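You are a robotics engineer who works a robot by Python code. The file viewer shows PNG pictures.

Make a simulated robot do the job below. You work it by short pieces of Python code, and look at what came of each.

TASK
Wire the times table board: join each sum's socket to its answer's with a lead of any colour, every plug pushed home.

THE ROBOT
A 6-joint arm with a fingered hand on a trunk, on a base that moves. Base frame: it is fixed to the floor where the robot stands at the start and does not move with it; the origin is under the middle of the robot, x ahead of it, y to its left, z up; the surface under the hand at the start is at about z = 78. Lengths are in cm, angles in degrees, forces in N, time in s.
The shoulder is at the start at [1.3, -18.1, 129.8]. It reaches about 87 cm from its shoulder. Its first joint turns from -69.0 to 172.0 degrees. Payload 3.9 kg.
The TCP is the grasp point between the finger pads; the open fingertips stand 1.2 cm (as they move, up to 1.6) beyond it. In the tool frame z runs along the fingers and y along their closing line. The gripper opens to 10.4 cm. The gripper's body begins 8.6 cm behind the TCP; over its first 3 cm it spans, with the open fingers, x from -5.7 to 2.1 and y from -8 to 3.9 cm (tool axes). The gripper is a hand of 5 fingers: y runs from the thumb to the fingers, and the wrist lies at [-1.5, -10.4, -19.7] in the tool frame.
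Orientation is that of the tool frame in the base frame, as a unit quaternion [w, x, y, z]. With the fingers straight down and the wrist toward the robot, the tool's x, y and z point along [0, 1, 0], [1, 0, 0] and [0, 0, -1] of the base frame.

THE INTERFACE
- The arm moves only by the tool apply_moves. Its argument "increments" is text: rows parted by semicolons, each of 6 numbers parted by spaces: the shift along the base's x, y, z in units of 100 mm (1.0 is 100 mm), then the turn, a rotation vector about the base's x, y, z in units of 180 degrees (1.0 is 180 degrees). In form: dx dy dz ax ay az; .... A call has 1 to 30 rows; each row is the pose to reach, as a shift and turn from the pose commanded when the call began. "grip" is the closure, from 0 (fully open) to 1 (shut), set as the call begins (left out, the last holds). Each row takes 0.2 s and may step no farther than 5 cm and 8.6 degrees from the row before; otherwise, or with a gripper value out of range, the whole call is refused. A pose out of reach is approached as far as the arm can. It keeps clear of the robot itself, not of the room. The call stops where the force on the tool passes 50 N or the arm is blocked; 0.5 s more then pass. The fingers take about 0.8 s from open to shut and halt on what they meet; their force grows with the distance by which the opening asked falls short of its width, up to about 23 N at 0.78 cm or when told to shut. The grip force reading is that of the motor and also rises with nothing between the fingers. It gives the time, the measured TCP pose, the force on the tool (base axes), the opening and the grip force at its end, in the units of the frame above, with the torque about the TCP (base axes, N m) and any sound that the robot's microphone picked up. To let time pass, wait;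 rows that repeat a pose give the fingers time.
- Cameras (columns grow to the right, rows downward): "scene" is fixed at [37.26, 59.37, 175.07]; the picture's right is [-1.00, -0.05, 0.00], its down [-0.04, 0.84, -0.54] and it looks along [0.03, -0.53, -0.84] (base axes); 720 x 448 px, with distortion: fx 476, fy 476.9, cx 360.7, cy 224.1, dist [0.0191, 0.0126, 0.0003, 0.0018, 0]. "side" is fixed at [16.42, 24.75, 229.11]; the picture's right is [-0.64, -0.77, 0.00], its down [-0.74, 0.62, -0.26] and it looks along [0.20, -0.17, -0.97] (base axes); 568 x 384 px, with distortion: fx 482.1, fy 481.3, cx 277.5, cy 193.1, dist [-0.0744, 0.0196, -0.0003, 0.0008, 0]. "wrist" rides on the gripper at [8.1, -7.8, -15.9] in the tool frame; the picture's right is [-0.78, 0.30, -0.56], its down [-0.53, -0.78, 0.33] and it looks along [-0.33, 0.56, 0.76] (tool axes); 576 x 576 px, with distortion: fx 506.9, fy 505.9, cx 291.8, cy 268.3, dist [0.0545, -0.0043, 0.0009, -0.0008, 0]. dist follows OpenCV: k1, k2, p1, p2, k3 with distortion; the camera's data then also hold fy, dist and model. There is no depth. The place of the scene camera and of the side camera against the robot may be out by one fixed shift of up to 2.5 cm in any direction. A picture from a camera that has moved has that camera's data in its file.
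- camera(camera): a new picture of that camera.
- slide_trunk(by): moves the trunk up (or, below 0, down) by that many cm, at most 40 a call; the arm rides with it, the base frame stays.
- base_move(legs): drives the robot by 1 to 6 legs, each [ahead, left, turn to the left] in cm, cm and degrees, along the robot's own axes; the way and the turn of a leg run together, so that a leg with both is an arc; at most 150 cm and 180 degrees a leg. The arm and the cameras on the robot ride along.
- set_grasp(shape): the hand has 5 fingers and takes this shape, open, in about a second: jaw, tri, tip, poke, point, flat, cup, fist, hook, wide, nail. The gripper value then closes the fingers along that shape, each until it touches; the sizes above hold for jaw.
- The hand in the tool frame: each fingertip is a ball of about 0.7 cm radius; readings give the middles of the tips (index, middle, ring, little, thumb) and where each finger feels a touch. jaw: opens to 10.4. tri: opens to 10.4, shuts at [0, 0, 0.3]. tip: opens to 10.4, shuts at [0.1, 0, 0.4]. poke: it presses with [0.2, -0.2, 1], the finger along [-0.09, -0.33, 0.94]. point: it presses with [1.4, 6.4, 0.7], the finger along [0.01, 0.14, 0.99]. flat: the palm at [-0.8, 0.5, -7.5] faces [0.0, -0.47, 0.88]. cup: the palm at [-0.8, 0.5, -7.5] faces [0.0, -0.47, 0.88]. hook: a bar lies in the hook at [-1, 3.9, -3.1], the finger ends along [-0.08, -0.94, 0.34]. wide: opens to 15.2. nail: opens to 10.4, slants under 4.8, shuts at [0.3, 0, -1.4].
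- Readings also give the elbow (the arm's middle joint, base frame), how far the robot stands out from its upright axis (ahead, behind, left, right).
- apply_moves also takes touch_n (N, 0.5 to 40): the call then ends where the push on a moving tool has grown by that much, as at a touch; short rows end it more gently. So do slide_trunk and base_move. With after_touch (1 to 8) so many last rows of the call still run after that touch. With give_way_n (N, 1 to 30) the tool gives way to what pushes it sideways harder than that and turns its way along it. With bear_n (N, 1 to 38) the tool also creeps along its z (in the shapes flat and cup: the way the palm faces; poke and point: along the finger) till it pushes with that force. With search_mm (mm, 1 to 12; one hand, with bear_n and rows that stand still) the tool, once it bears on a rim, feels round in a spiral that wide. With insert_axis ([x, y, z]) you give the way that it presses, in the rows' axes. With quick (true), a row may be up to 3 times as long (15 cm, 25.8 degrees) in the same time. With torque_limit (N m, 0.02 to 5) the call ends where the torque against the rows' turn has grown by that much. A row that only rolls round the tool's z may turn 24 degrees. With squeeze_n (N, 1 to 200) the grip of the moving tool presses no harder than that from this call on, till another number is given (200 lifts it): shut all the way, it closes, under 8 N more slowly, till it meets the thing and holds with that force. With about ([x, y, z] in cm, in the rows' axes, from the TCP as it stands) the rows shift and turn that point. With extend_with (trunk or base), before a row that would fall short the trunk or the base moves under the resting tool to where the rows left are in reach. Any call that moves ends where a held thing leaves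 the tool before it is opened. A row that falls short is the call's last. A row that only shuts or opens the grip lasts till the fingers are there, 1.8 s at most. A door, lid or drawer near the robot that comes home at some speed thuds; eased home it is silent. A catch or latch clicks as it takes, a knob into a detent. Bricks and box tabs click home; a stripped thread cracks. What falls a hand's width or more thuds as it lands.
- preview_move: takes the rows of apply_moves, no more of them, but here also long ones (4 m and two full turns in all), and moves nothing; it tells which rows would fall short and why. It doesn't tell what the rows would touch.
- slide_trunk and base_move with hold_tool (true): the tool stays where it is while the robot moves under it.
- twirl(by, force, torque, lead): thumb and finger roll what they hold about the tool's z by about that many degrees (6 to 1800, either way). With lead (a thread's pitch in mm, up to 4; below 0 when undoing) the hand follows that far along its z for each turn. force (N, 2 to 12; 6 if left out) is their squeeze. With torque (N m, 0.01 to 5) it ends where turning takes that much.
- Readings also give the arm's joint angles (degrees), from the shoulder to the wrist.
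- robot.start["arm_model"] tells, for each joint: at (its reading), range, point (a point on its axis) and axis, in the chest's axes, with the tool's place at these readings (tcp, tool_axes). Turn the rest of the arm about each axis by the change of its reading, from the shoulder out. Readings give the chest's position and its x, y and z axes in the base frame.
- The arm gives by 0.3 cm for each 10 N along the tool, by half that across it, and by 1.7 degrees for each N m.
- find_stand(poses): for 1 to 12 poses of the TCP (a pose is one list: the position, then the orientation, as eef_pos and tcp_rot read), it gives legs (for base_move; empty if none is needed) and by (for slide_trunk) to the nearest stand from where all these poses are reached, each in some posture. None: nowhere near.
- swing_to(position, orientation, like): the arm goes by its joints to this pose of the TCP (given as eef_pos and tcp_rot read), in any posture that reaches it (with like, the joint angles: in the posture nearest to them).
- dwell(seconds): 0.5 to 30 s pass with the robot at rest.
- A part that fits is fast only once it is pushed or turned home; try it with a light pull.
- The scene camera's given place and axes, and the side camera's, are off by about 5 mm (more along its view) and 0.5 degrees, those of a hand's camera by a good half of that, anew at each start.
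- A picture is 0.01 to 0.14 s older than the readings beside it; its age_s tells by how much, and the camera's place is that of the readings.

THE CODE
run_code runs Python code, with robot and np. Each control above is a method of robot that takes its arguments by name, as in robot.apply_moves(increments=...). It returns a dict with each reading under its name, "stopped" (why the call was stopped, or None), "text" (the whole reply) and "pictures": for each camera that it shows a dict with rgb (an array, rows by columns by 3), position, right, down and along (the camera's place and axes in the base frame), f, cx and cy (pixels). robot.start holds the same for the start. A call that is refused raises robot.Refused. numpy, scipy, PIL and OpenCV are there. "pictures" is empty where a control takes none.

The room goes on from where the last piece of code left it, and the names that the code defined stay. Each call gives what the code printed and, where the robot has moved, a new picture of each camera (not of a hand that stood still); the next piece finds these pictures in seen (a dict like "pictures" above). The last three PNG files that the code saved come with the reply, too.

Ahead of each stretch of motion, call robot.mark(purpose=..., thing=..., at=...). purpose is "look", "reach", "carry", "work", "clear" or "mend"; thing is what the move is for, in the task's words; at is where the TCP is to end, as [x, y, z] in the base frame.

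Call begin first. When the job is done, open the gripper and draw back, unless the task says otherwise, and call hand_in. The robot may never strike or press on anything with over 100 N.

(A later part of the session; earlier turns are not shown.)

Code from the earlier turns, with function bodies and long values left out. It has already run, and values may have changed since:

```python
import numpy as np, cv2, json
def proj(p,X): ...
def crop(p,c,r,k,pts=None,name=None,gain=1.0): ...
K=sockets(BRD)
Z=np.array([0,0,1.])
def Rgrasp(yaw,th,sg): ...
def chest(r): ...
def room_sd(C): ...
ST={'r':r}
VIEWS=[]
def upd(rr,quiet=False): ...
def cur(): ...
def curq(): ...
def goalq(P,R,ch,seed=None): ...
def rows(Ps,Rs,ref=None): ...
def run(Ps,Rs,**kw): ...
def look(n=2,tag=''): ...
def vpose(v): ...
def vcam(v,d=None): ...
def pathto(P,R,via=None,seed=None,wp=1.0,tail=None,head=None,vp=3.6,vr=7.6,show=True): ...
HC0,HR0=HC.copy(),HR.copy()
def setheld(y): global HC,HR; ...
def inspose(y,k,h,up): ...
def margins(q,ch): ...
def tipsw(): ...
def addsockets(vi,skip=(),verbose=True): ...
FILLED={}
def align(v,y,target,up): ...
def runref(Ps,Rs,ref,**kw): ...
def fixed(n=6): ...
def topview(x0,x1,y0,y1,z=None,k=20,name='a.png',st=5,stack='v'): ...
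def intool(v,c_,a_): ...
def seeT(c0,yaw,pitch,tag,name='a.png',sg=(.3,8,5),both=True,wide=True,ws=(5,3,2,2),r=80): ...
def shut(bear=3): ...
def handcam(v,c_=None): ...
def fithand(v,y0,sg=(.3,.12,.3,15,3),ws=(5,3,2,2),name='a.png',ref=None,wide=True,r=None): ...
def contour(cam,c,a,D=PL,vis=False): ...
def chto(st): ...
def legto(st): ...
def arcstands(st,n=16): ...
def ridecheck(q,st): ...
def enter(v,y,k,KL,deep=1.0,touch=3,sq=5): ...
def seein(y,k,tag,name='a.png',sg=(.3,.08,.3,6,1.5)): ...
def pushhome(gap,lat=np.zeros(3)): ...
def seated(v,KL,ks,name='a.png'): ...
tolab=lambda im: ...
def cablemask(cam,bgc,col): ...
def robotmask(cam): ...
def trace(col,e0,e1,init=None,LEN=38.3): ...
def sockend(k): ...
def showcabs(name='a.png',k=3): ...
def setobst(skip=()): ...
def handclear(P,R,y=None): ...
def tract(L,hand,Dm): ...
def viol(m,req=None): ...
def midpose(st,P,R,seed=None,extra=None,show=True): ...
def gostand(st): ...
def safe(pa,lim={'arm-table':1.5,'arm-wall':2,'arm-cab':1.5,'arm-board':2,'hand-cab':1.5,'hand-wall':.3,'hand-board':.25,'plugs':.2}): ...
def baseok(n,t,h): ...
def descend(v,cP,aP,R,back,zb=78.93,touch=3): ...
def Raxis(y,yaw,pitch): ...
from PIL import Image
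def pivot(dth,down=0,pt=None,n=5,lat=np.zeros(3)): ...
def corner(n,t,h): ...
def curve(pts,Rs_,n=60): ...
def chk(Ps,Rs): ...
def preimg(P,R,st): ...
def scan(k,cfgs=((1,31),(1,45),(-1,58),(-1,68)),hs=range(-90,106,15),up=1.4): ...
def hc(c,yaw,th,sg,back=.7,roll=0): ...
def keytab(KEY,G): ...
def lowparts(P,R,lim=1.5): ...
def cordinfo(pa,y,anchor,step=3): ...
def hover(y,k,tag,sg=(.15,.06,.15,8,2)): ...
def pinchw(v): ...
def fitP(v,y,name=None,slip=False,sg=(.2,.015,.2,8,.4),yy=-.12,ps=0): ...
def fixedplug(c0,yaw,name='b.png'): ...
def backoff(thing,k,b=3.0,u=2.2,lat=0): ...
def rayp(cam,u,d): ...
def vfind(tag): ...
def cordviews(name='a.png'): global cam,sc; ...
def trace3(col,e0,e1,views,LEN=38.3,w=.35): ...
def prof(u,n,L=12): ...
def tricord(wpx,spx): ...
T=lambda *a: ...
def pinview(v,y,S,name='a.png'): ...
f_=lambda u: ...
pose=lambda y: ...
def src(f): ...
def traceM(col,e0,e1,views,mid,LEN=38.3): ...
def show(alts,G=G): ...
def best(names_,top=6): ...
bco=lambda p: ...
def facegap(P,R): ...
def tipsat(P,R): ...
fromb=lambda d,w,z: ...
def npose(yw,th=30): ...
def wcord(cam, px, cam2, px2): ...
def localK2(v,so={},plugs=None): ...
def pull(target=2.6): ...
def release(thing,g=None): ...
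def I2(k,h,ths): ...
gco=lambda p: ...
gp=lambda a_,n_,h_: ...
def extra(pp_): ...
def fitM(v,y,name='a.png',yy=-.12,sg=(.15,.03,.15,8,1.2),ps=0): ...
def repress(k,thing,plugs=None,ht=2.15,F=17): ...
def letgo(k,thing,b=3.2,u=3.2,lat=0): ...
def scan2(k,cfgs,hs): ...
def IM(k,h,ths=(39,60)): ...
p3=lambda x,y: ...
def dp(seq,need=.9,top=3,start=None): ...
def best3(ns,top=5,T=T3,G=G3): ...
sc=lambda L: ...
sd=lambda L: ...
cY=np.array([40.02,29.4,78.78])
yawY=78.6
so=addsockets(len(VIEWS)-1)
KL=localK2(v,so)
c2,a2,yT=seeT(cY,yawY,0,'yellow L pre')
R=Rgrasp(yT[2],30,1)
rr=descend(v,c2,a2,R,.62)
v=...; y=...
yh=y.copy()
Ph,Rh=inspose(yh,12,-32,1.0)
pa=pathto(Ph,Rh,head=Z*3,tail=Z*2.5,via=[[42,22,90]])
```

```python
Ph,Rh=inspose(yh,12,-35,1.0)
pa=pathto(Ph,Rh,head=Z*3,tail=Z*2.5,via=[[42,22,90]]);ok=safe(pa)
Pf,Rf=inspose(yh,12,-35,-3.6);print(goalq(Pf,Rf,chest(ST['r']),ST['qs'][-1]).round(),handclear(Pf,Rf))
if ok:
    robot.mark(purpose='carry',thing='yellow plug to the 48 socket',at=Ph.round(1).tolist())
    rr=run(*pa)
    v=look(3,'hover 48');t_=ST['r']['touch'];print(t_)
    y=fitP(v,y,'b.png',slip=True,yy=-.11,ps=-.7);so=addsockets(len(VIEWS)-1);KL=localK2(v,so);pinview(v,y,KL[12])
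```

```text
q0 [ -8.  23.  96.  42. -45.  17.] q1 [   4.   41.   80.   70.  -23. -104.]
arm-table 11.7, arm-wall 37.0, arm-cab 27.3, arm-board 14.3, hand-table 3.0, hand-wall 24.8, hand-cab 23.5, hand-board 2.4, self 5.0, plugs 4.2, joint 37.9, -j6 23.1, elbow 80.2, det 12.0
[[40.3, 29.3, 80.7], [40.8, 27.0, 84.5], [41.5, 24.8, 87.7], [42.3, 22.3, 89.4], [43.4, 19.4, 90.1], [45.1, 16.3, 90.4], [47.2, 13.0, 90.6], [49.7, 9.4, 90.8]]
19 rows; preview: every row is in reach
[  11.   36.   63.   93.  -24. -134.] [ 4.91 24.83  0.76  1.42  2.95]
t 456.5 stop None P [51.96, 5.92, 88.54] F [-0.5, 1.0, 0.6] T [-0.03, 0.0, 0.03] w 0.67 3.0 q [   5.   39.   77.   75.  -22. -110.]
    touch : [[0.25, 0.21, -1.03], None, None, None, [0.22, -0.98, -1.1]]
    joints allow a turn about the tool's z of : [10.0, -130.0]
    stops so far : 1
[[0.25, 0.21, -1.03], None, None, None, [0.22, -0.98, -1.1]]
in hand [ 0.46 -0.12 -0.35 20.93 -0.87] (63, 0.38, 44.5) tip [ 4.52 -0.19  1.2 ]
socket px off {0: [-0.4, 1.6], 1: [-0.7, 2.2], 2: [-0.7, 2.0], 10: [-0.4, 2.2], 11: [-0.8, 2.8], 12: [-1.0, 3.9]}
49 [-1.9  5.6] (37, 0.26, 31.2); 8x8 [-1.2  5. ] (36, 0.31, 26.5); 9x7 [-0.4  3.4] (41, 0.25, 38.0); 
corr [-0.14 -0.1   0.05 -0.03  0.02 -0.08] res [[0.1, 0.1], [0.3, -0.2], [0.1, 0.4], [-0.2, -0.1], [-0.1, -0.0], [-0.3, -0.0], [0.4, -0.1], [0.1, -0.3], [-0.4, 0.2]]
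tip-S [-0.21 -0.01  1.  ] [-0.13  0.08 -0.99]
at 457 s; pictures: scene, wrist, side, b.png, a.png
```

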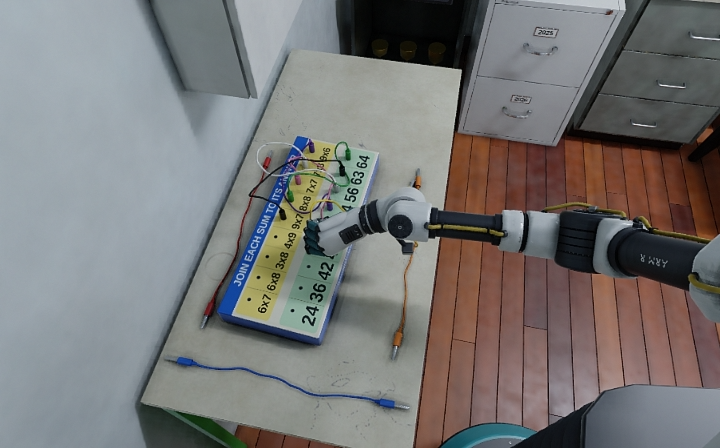

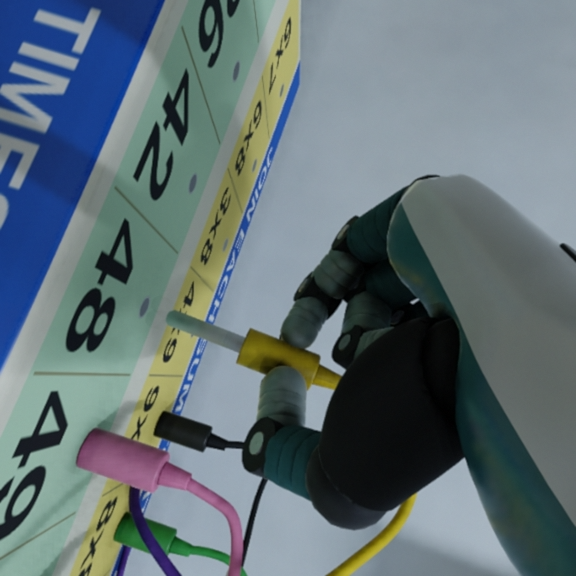

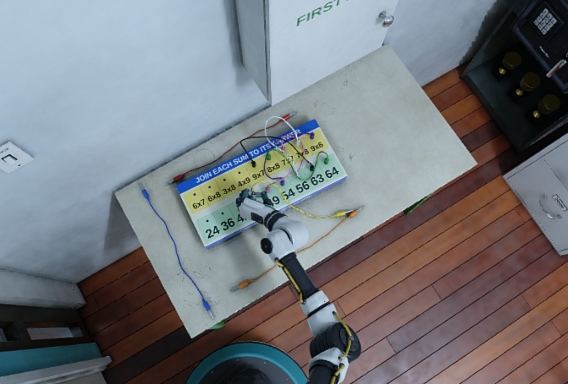

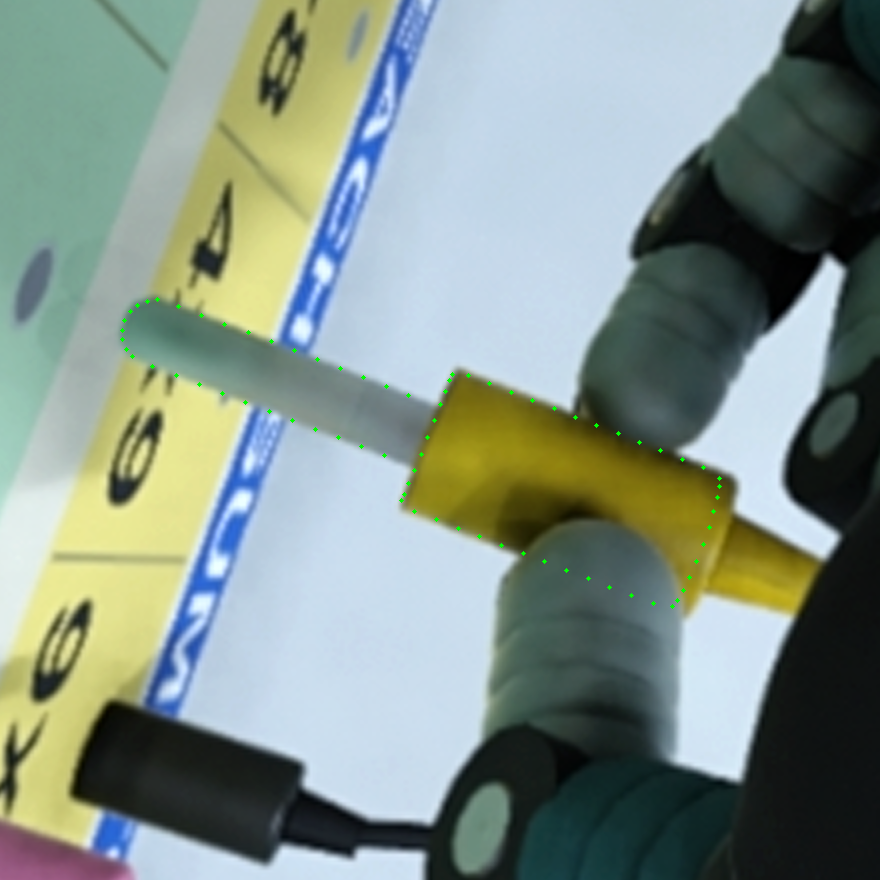

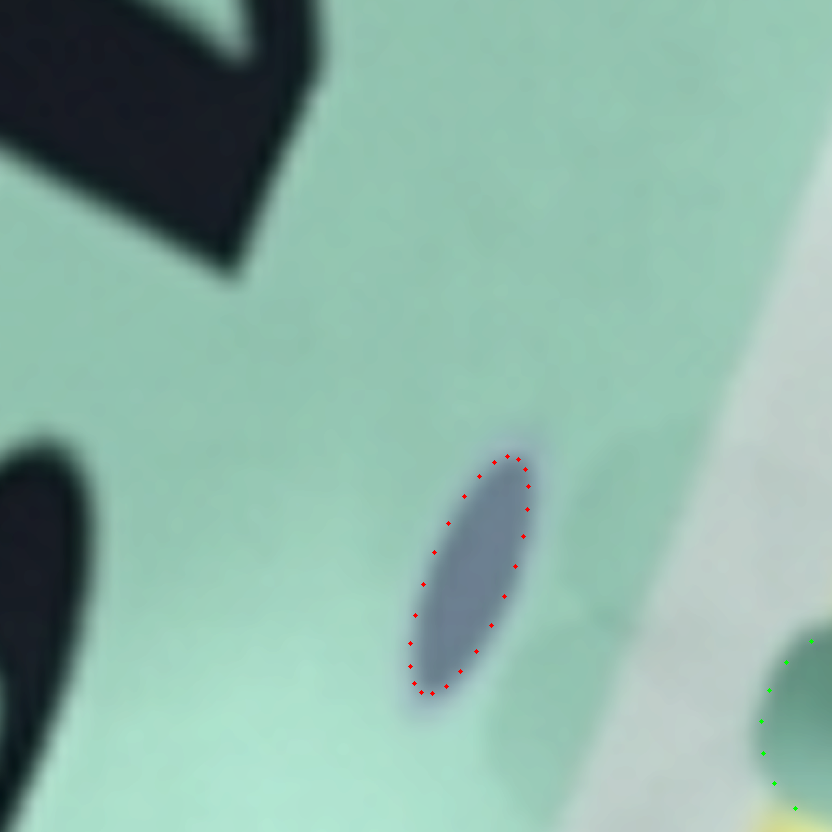

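```python
ya=np.array([.63,-.32,-.9,29.2,0])
for yy,ps in((-.25,-.5),(-.33,-.5),(-.39,-.5),(-.33,0),(-.33,-1.5),(-.45,-.5)):
    print(yy,ps,end=' ');fitP(v,ya,None,yy=yy,ps=ps)
print(ST['r']['fingertips'])
y=fitP(v,ya,'b.png',yy=-.36,ps=-.5);pinview(v,y,KL[12])
```

```text
-0.25 -0.5 in hand [ 0.55 -0.25 -0.63 21.85 -0.37] (62, 0.25, 50.0) tip [ 4.59 -0.28  0.99]
-0.33 -0.5 in hand [ 0.6  -0.33 -0.81 22.1  -0.3 ] (68, 0.29, 49.2) tip [ 4.63 -0.36  0.83]
-0.39 -0.5 in hand [ 0.64 -0.39 -0.92 22.33 -0.16] (69, 0.47, 50.2) tip [ 4.66 -0.4   0.73]
-0.33 0 in hand [ 0.6  -0.34 -0.8  22.65  0.05] (68, 0.26, 50.9) tip [ 4.61 -0.33  0.87]
-0.33 -1.5 in hand [ 0.6  -0.33 -0.8  20.53 -1.1 ] (69, 0.46, 45.4) tip [ 4.67 -0.41  0.72]
-0.45 -0.5 in hand [ 0.68 -0.44 -1.03 22.69 -0.02] (69, 0.31, 51.6) tip [ 4.7  -0.45  0.65]
[[0.43, 0.65, -1.27], [-0.79, -0.42, -5.39], [-2.47, -0.46, -6.1], [-3.56, -0.68, -6.7], [0.29, -1.56, -1.5]]
in hand [ 0.62 -0.36 -0.87 22.11 -0.24] (69, 0.47, 49.5) tip [ 4.65 -0.38  0.77]
tip-S [-0.67  0.08  1.1 ] [-0.1   0.07 -0.99]
at 457 s; pictures: b.png, a.png
```

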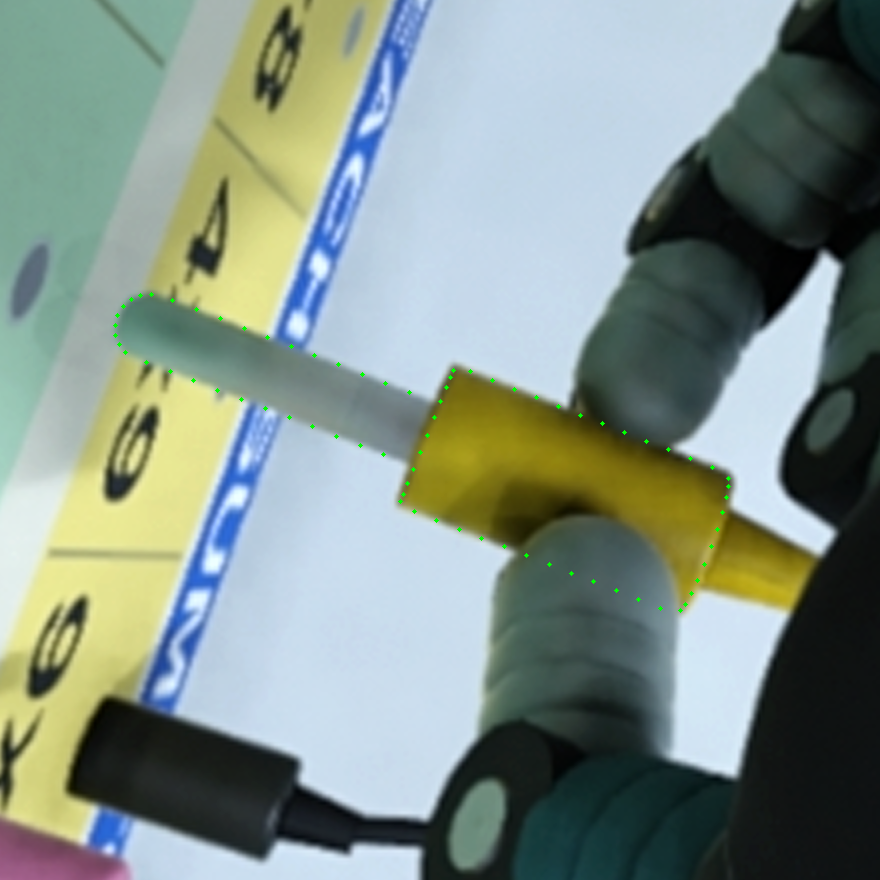

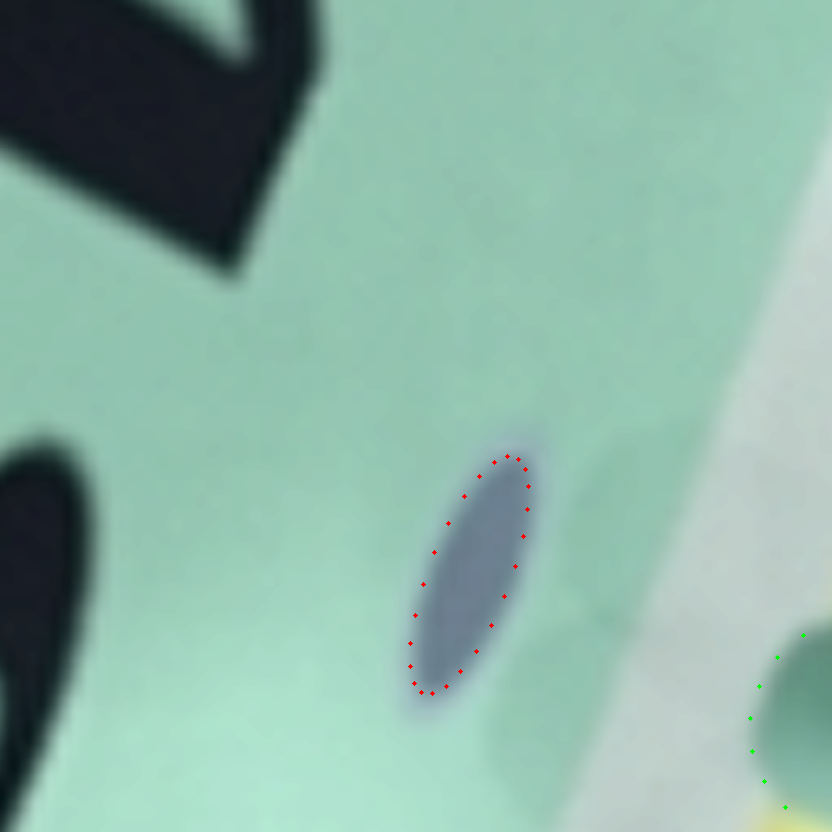

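```python
setheld(y)
for up in(0,-1.5,-3,-3.5):
    P_,R_,ref=align(v,y,KL[12],up);print(up,handclear(P_,R_).round(2),goalq(P_,R_,chest(ST['r']),curq()).round(),margins(goalq(P_,R_,chest(ST['r']),curq())[None],chest(ST['r']))[0].round(1))
C_=HC0@R_.T+P_;m=(room_sd(C_)-HR0[:,None])[:,3];print([(int(i),HC0[i].round(1).tolist(),HR0[i],round(m[i],2)) for i in np.argsort(m)[:4]])
```

```text
0 [ 6.26 24.98  4.36  2.68  2.49] [   5.   39.   73.   96.  -17. -136.] [11.1 38.  30.2 10.2  5.1 25.  26.1  0.   9.3  2.7 35.8 17.4 72.5  8.1]
-1.5 [ 4.76 24.98  2.86  2.06  2.37] [   7.   38.   68.  104.  -19. -146.] [ 9.4 38.  30.9  9.   3.6 25.  27.  -1.5  9.1  2.1 26.3 18.7 68.1  8.2]
-3 [ 3.26 24.98  1.36  1.63  2.86] [   9.   38.   63.  112.  -21. -155.] [ 7.8 38.  30.9  7.8  2.1 25.  28.  -3.   9.   1.6 16.8 20.7 62.8  8.5]
-3.5 [ 2.76 24.98  0.86  1.63  3.13] [  10.   37.   61.  114.  -21. -158.] [ 7.3 38.  30.7  7.4  1.6 25.  28.4 -3.5  8.9  1.6 13.7 21.4 60.8  8.7]
[(30, [0.2, -2.0, -1.4], np.float64(0.68), np.float64(0.86)), (29, [0.2, 2.0, -1.4], np.float64(0.66), np.float64(0.88)), (24, [0.1, 3.4, -1.8], np.float64(0.8), np.float64(0.94)), (27, [0.1, -4.2, -2.3], np.float64(0.85), np.float64(1.05))]
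at 457 s; pictures: none, as the robot has not moved
```

```python
rr=enter(v,y,12,KL,deep=1.0)
v=look(3,'in 48');t_=ST['r']['touch'];y2=fitP(v,y,'b.png',slip=True,yy=(t_[0][1]+t_[4][1])/2+.02,ps=-.3);so=addsockets(len(VIEWS)-1,skip=(12,));KL=localK2(v,so);pinview(v,y2,KL[12])
```

```text
t 459.2 stop stopped in row 11: the force on the tool changed by as much as was asked; the commanded pose now lies on the row's line, as far along as the tool got P [52.39, 6.06, 87.38] F [1.4, -1.0, 0.2] T [-0.05, 0.03, 0.01] w 0.62 4.2 q [   6.   38.   73.   93.  -17. -134.]
    touch : [[0.18, 0.22, -0.9], None, None, None, [0.16, -0.99, -1.08]]
    joints allow a turn about the tool's z of : [0.0, -240.0]
    stops so far : 1
    stopped in row 11 : the force on the tool changed by as much as was asked; the commanded pose now lies on the row's line, as far along as the tool got
below touch pose [-0.31  0.07  0.38]
in hand [ 0.35 -0.37 -0.98 24.69 -0.5 ] (69, 0.47, 48.8) tip [ 4.3  -0.41  0.84]
socket px off {10: [0.7, 0.8], 11: [0.6, 1.6]}
49 [-0.2  5.3] (36, 0.17, 32.2); 8x8 [-0.1  5.1] (42, 0.29, 30.6); 9x7 [0.7 3.4] (45, 0.28, 37.1); 
corr [-0.19 -0.03  0.05 -0.07 -0.08 -0.11] res [[0.1, -0.0], [-0.1, 0.2], [0.1, -0.0], [0.1, -0.3], [-0.4, 0.1]]
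tip-S [ 0.29 -0.2   0.07] [ 0.03 -0.03 -1.  ]
at 459 s; pictures: scene, wrist, side, b.png, a.png
```

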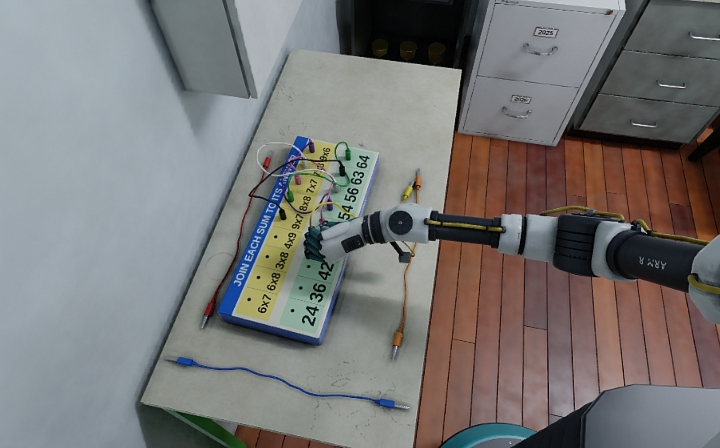

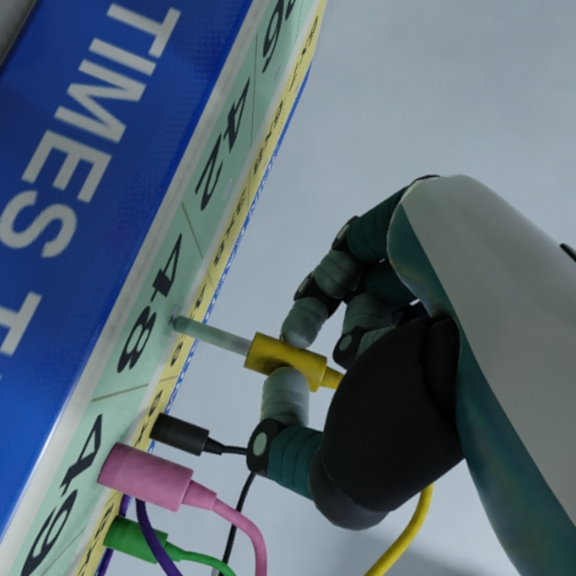

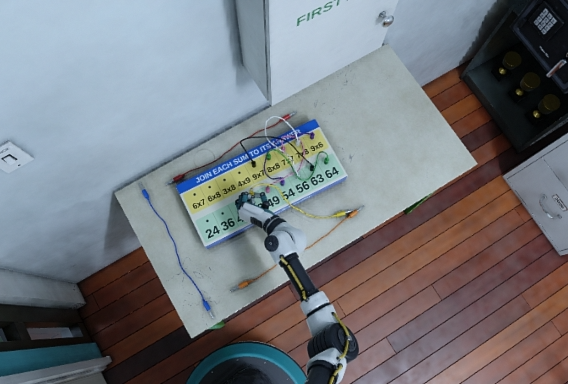

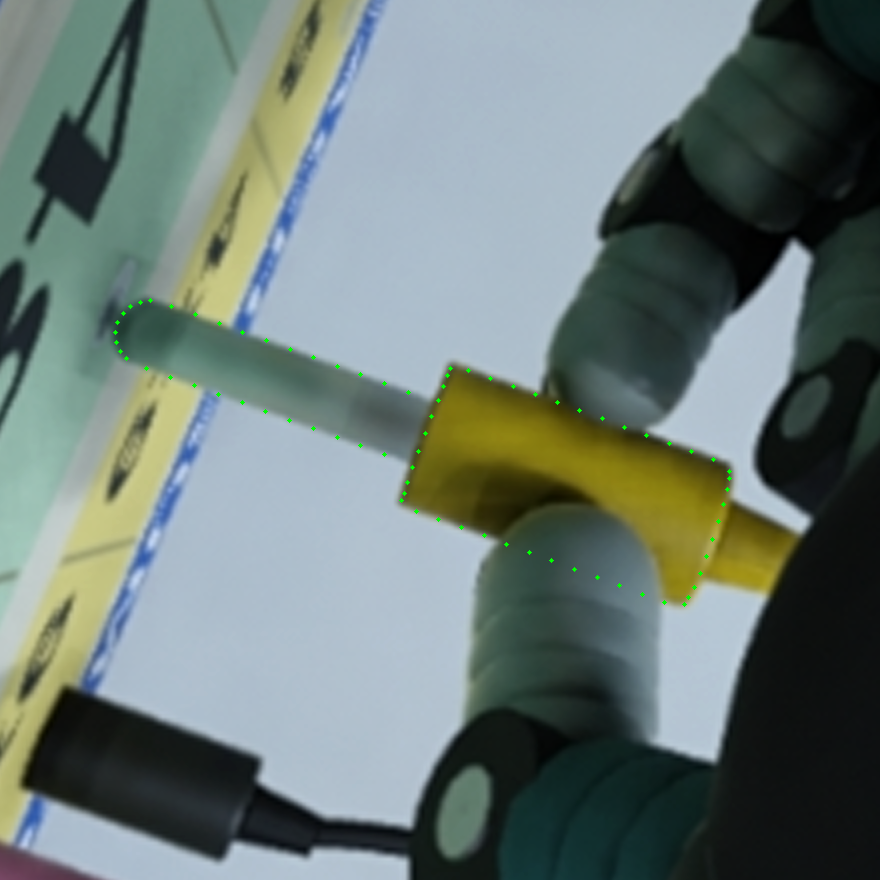

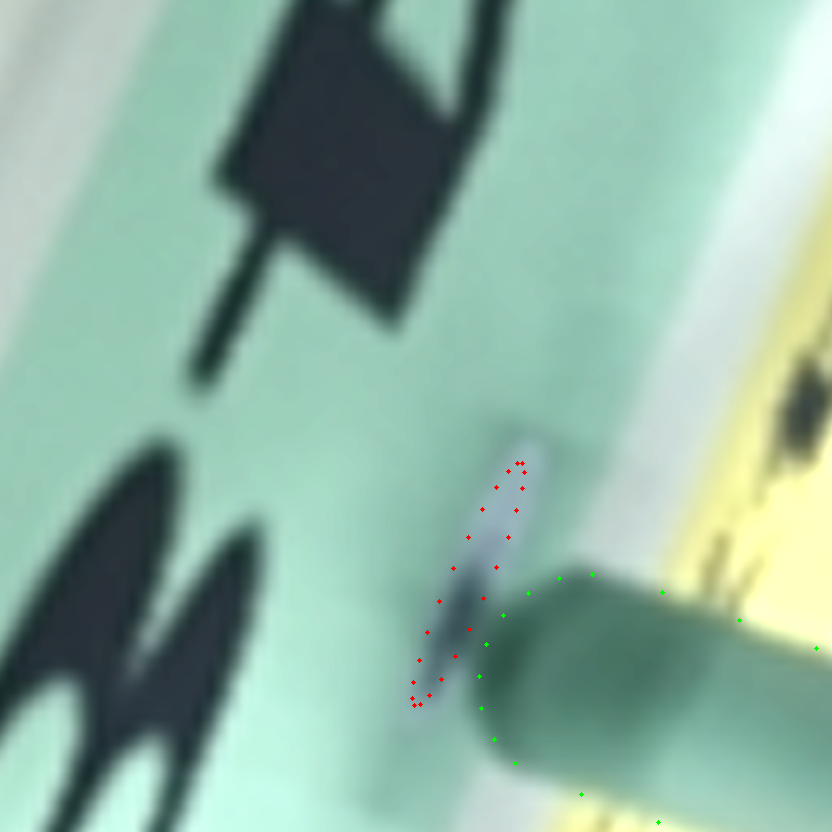

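```python
y=y2;setheld(y);print(vpose(v)[0],ST['Ptouch'])
P_,R_,ref=align(v,y,KL[12],.3);print(P_-ref[0])
robot.mark(purpose='mend',thing='yellow plug over the 48 socket',at=P_.round(1).tolist())
rr=runref([ref[0]+Z*.25,P_,P_],[ref[1],R_,R_],ref)
v=look(3,'over 48');t_=ST['r']['touch'];y2=fitP(v,y,'b.png',yy=-.37,ps=-.3);so=addsockets(len(VIEWS)-1);KL=localK2(v,so);pinview(v,y2,KL[12]);print(vpose(v)[0]-P_)
```

```text
[52.18  6.13 87.57] [52.08  6.13 87.76]
[-0.15  0.07  0.19]
t 460.0 stop None P [52.12, 6.36, 87.63] F [-0.6, -0.4, 0.1] T [0.01, 0.0, 0.02] w 0.62 2.8 q [   5.   38.   75.   86.  -18. -126.]
    touch : [[0.25, 0.25, -1.03], None, None, None, [0.13, -0.94, -1.16]]
    joints allow a turn about the tool's z of : [0.0, -150.0]
    stops so far : 1
in hand [ 0.36 -0.38 -0.97 25.59 -0.53] (70, 0.27, 53.5) tip [ 4.28 -0.42  0.91]
socket px off {10: [-3.2, 1.5], 11: [-3.3, 1.2]}
49 [-3.6  1.9] (41, 0.45, 31.0); 8x8 [-2.8  1.7] (40, 0.32, 27.8); 9x7 [-2.1  1.2] (45, 0.25, 37.6); 
corr [-0.01 -0.07 -0.09 -0.03  0.03 -0.06] res [[0.1, -0.2], [0.1, 0.1], [-0.0, -0.0], [0.2, -0.1], [-0.3, 0.2]]
tip-S [-0.03  0.    0.33] [ 0.02 -0.01 -1.  ]
[ 0.08  0.03 -0.12]
at 460 s; pictures: scene, wrist, side, b.png, a.png
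```

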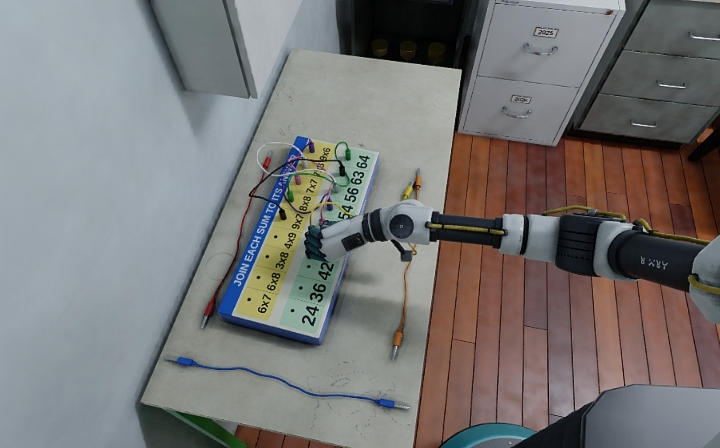

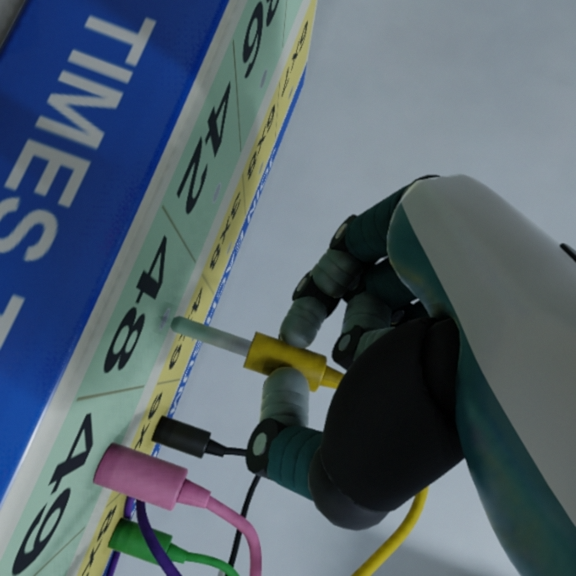

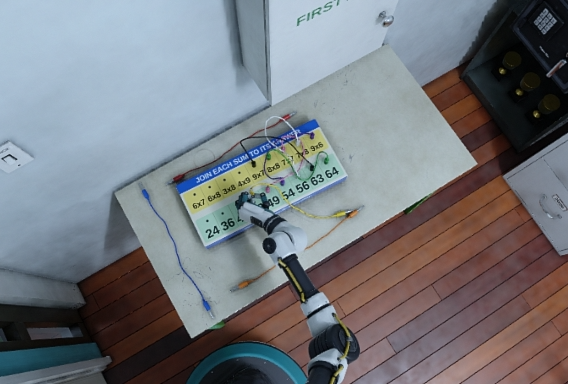

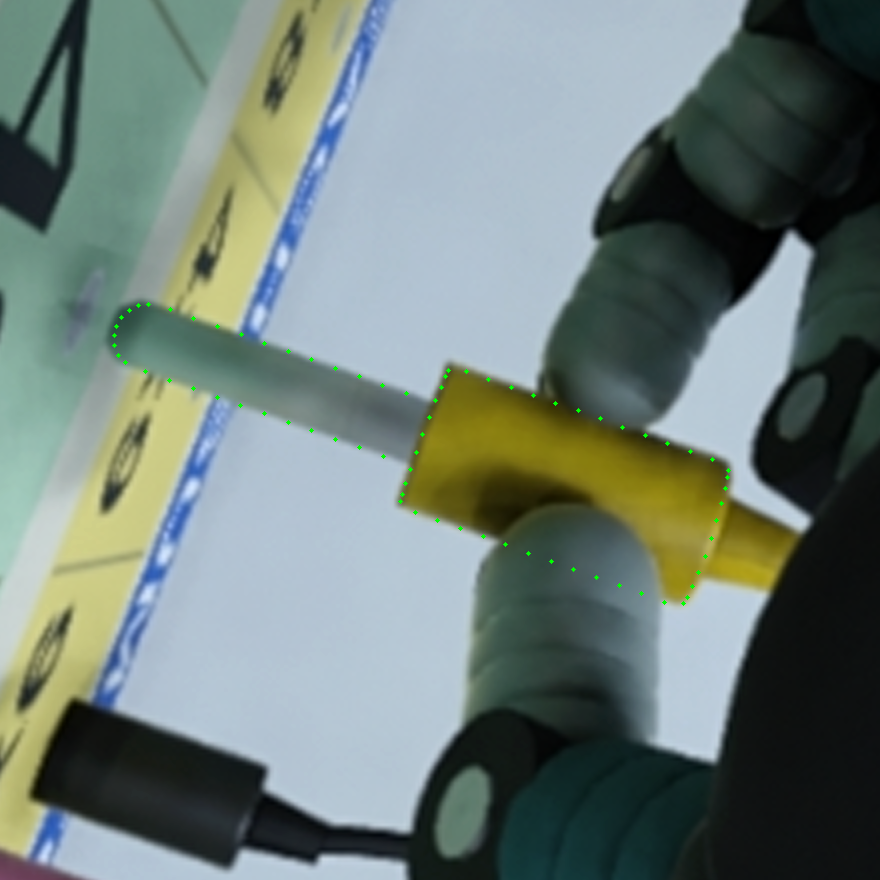

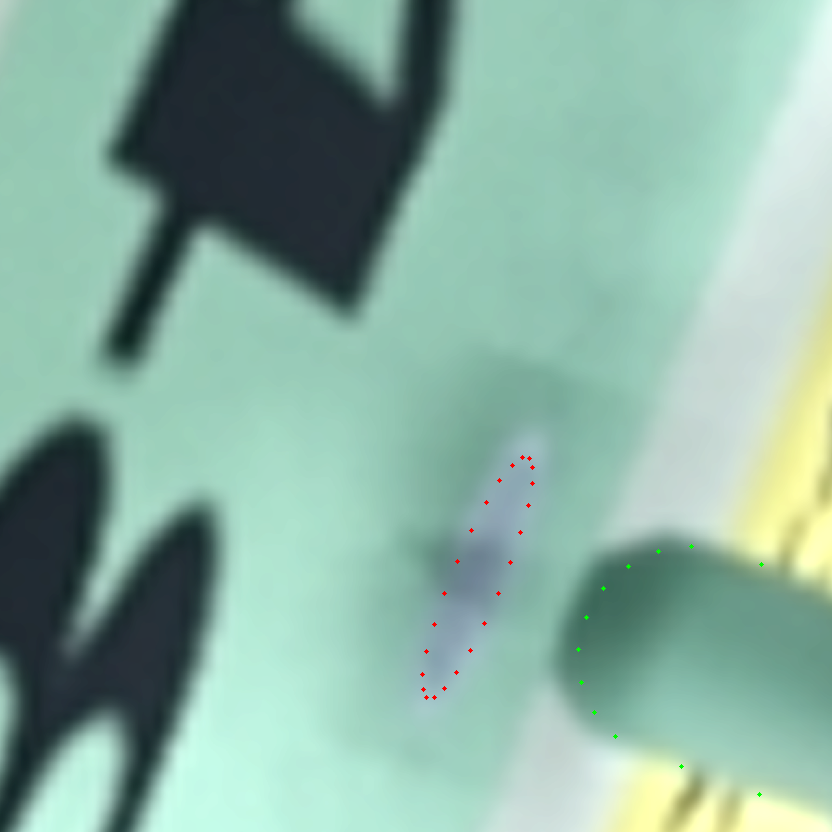

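```python
y=y2;Pa,Ra=vpose(v)
robot.mark(purpose='work',thing='yellow plug into the 48 socket',at=(Pa-Z*3.3).round(1).tolist())
rr=runref([Pa-Z*h for h in np.arange(1,11)*.135],[Ra]*10,(Pa,Ra),touch_n=3)
v=look(3,'in 48');t_=ST['r']['touch'];print(vpose(v)[0]-Pa)
cam=vcam(v);o,_=crop(cam,proj(cam,K[12]+Z*2),110,4,gain=1.5);Image.fromarray(o).save('a.png')
```

```text
t 462.2 stop None P [52.14, 6.26, 86.3] F [0.4, -0.3, 0.9] T [0.02, 0.02, 0.04] w 0.62 2.6 q [   6.   38.   71.   91.  -19. -132.]
    touch : [[0.33, 0.3, -1.04], None, None, None, [0.14, -0.97, -1.15]]
    joints allow a turn about the tool's z of : [0.0, -230.0]
    stops so far : 1
[-0.03  0.12 -1.23]
at 462 s; pictures: scene, wrist, side, a.png
```

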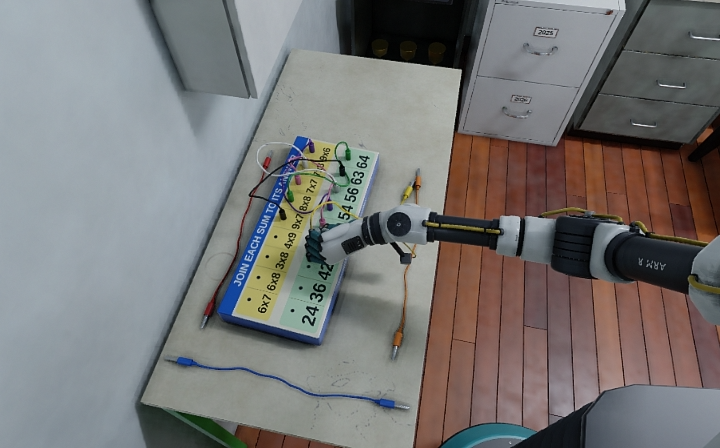

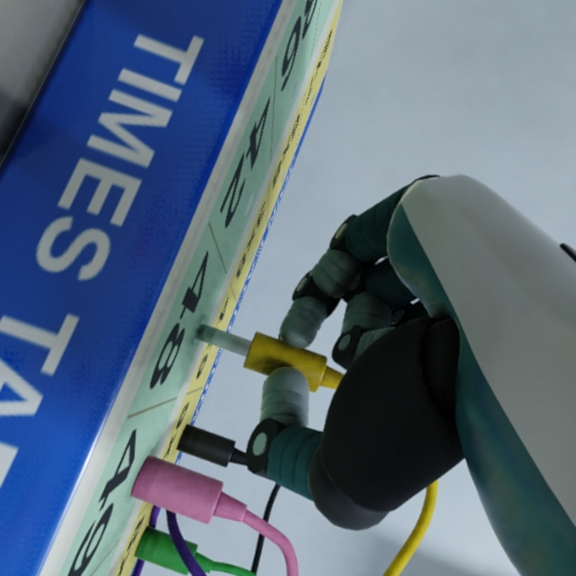

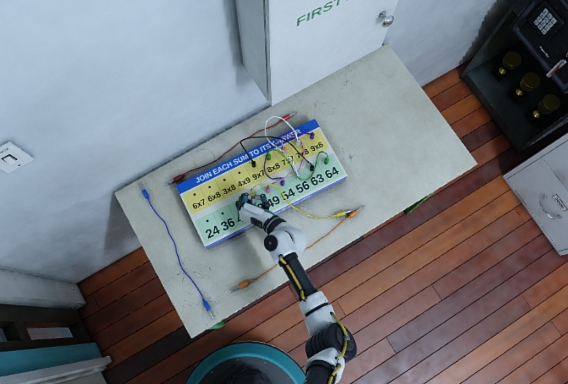

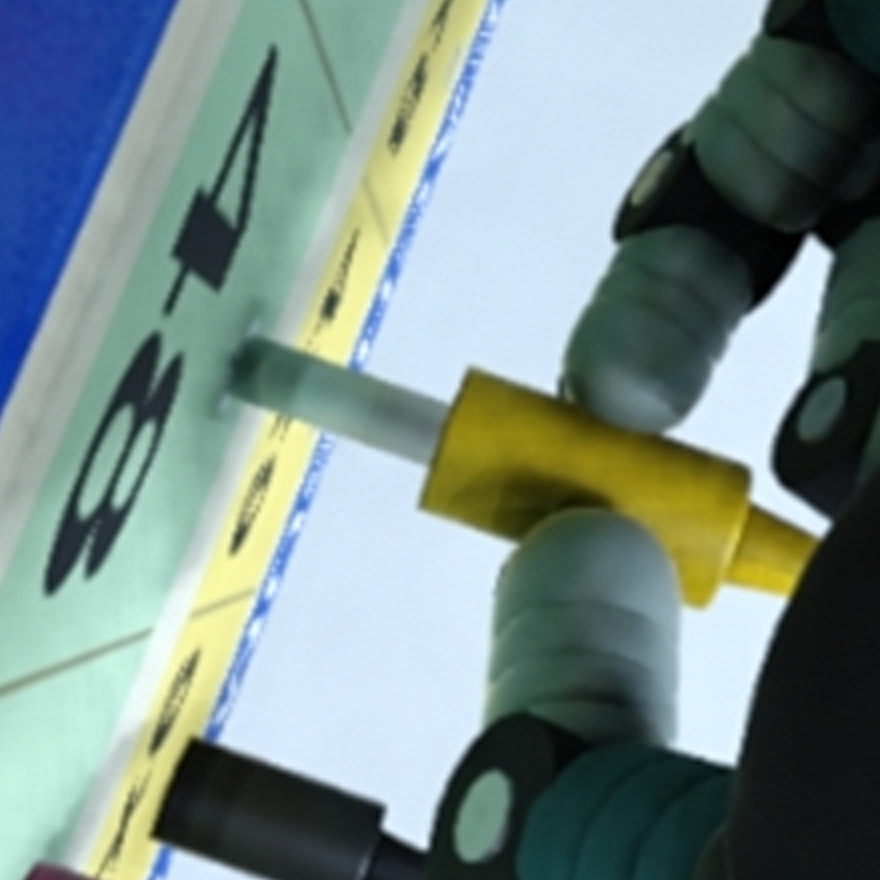

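```python
def pushhome(gap,lat=np.zeros(3)):
    Pa,Ra=cur();tot=gap+.6;n=int(np.ceil(tot/.2));heard=[]
    rr=upd(robot.apply_moves(increments=rows([Pa]+[Pa+(lat-Z*tot)*i/n for i in range(1,n+1)],[Ra]*(n+1)),squeeze_n=20,touch_n=22));heard+=[rr.get('heard')]
    for i in range(4):
        snap=any(h and 'snap' in str(h) for h in heard);Fz=rr['contact_force'][2]
        if rr['stopped'] or (snap and Fz>14.5) or Fz>20 or tipsw()[[0,4],2].min()<83.95:break
        Pb=cur()[0];rr=upd(robot.apply_moves(increments=rows([Pb-Z*.15,Pb-Z*.3],[Ra]*2)));heard+=[rr.get('heard')]
    print('pushed',(Pa-cur()[0])[2].round(2),'heard',heard,'tips z',tipsw()[[0,4],2]);return any(h and 'snap' in str(h) for h in heard)
ok=pushhome(2.0)
v=look(3,'pressed 48');cam=vcam(v);o,_=crop(cam,proj(cam,K[12]+Z*1.5),80,5,gain=1.5);Image.fromarray(o).save('a.png')
```

```text
t 465.6 stop None P [52.14, 6.18, 84.12] F [-2.1, -2.1, 9.5] T [0.02, 0.08, 0.02] w 0.41 19.8 q [  10.   37.   64.  103.  -21. -147.]
    touch : [[0.27, 0.36, -0.94], None, None, None, [0.24, -0.97, -1.04]]
    joints allow a turn about the tool's z of : [0.0, -190.0]
    heard : snap
    stops so far : 1
t 466.3 stop None P [52.08, 6.04, 84.02] F [-1.5, -3.2, 14.6] T [0.03, 0.09, 0.01] w 0.41 19.5 q [  10.   36.   63.  104.  -21. -148.]
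    touch : [[0.33, 0.38, -1.02], None, None, None, [0.14, -0.89, -0.99]]
    joints allow a turn about the tool's z of : [0.0, -190.0]
    stops so far : 1
pushed 2.28 heard ['snap', None] tips z [84.22 84.62]
at 466 s; pictures: scene, wrist, side, a.png
```

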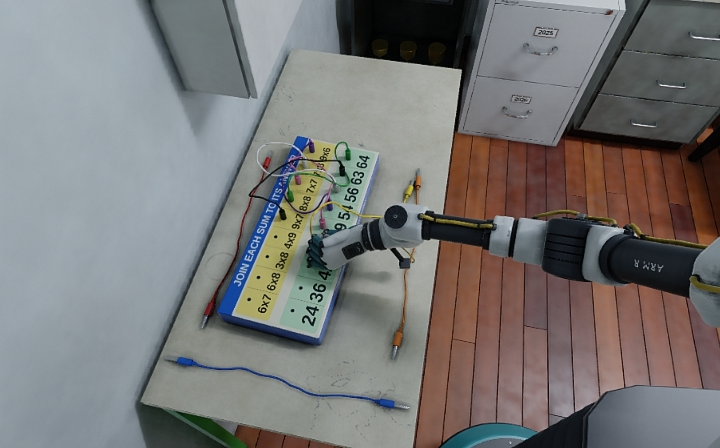

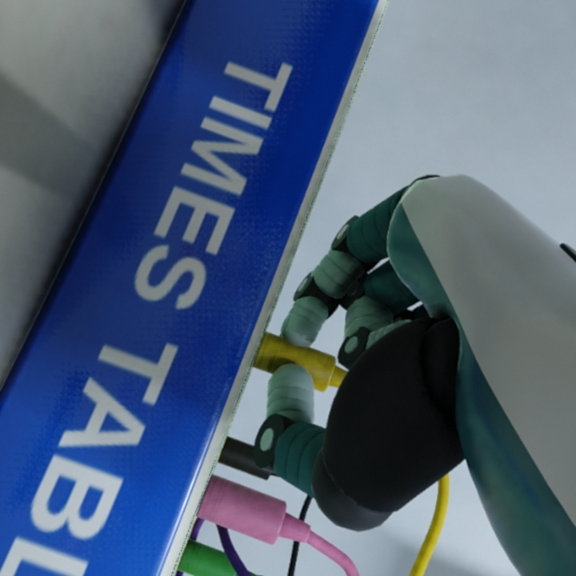

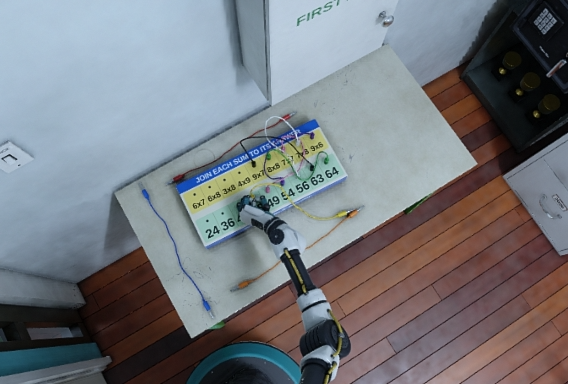

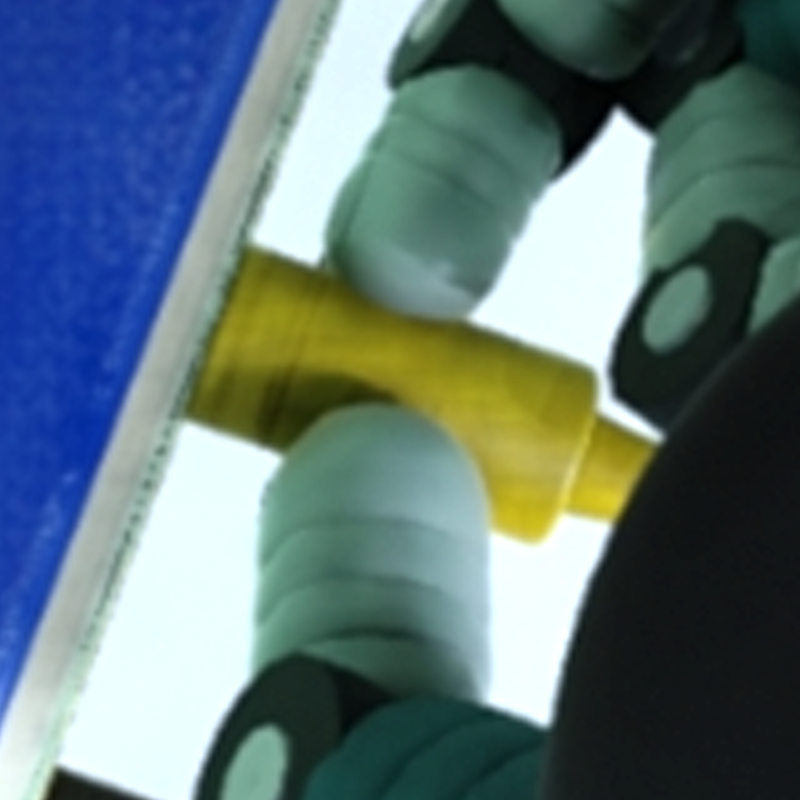

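```python
FILLED[12]='yellow';setheld(None)
v=letgo(12,'yellow plug in 48',b=3.2,u=3.0)
KL=localK2(v,{},plugs=[12,13,4]);seated(v,KL,[13,4,5],'b.png')
fixed();topview(15,85,-30,50,k=12,stack='h',name='c.png')
```

```text
t 467.1 stop None P [52.13, 6.26, 83.68] F [-0.1, -0.3, 0.3] T [0.0, -0.05, -0.01] w 2.3 0.1 q [  10.   36.   64.  103.  -21. -146.]
    joints allow a turn about the tool's z of : [0.0, -200.0]
    stops so far : 1
t 468.4 stop None P [49.59, 8.11, 86.78] F [0.3, 0.1, -0.2] T [-0.03, -0.02, 0.03] w 2.43 0.0 q [  -2.   38.   82.   78.  -14. -117.]
    joints allow a turn about the tool's z of : [0.0, -150.0]
    stops so far : 1
socket px off {}
49 [3.3 0.9] (46, 0.5, 29.0); 9x7 [ 2.4 -0. ] (46, 0.26, 38.4); 
corr [-0.01 -0.    0.11 -0.03 -0.04  0.06] res [[-0.1, -0.3], [0.0, 0.3]]
48 gap [0.02 0.   0.03] (46, 0.49, 32.4)
48 [3.7 0.1] (46, 0.49, 31.1); 49 [3.3 0.9] (46, 0.5, 29.0); 9x7 [ 2.4 -0. ] (46, 0.26, 38.4); 
corr [-0.05  0.03  0.13  0.02 -0.03  0.04] res [[-0.4, 0.2], [0.1, -0.3], [0.1, 0.3]]
49 gap [ 0.01 -0.01 -0.01] (46, 0.5, 31.1)
9x7 gap [-0.01  0.    0.01] (46, 0.25, 39.4)
8x8 gap [-0.03  0.    0.  ] (39, 0.23, 32.1)
at 468 s; pictures: scene, wrist, side, a.png, b.png, c.png
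```

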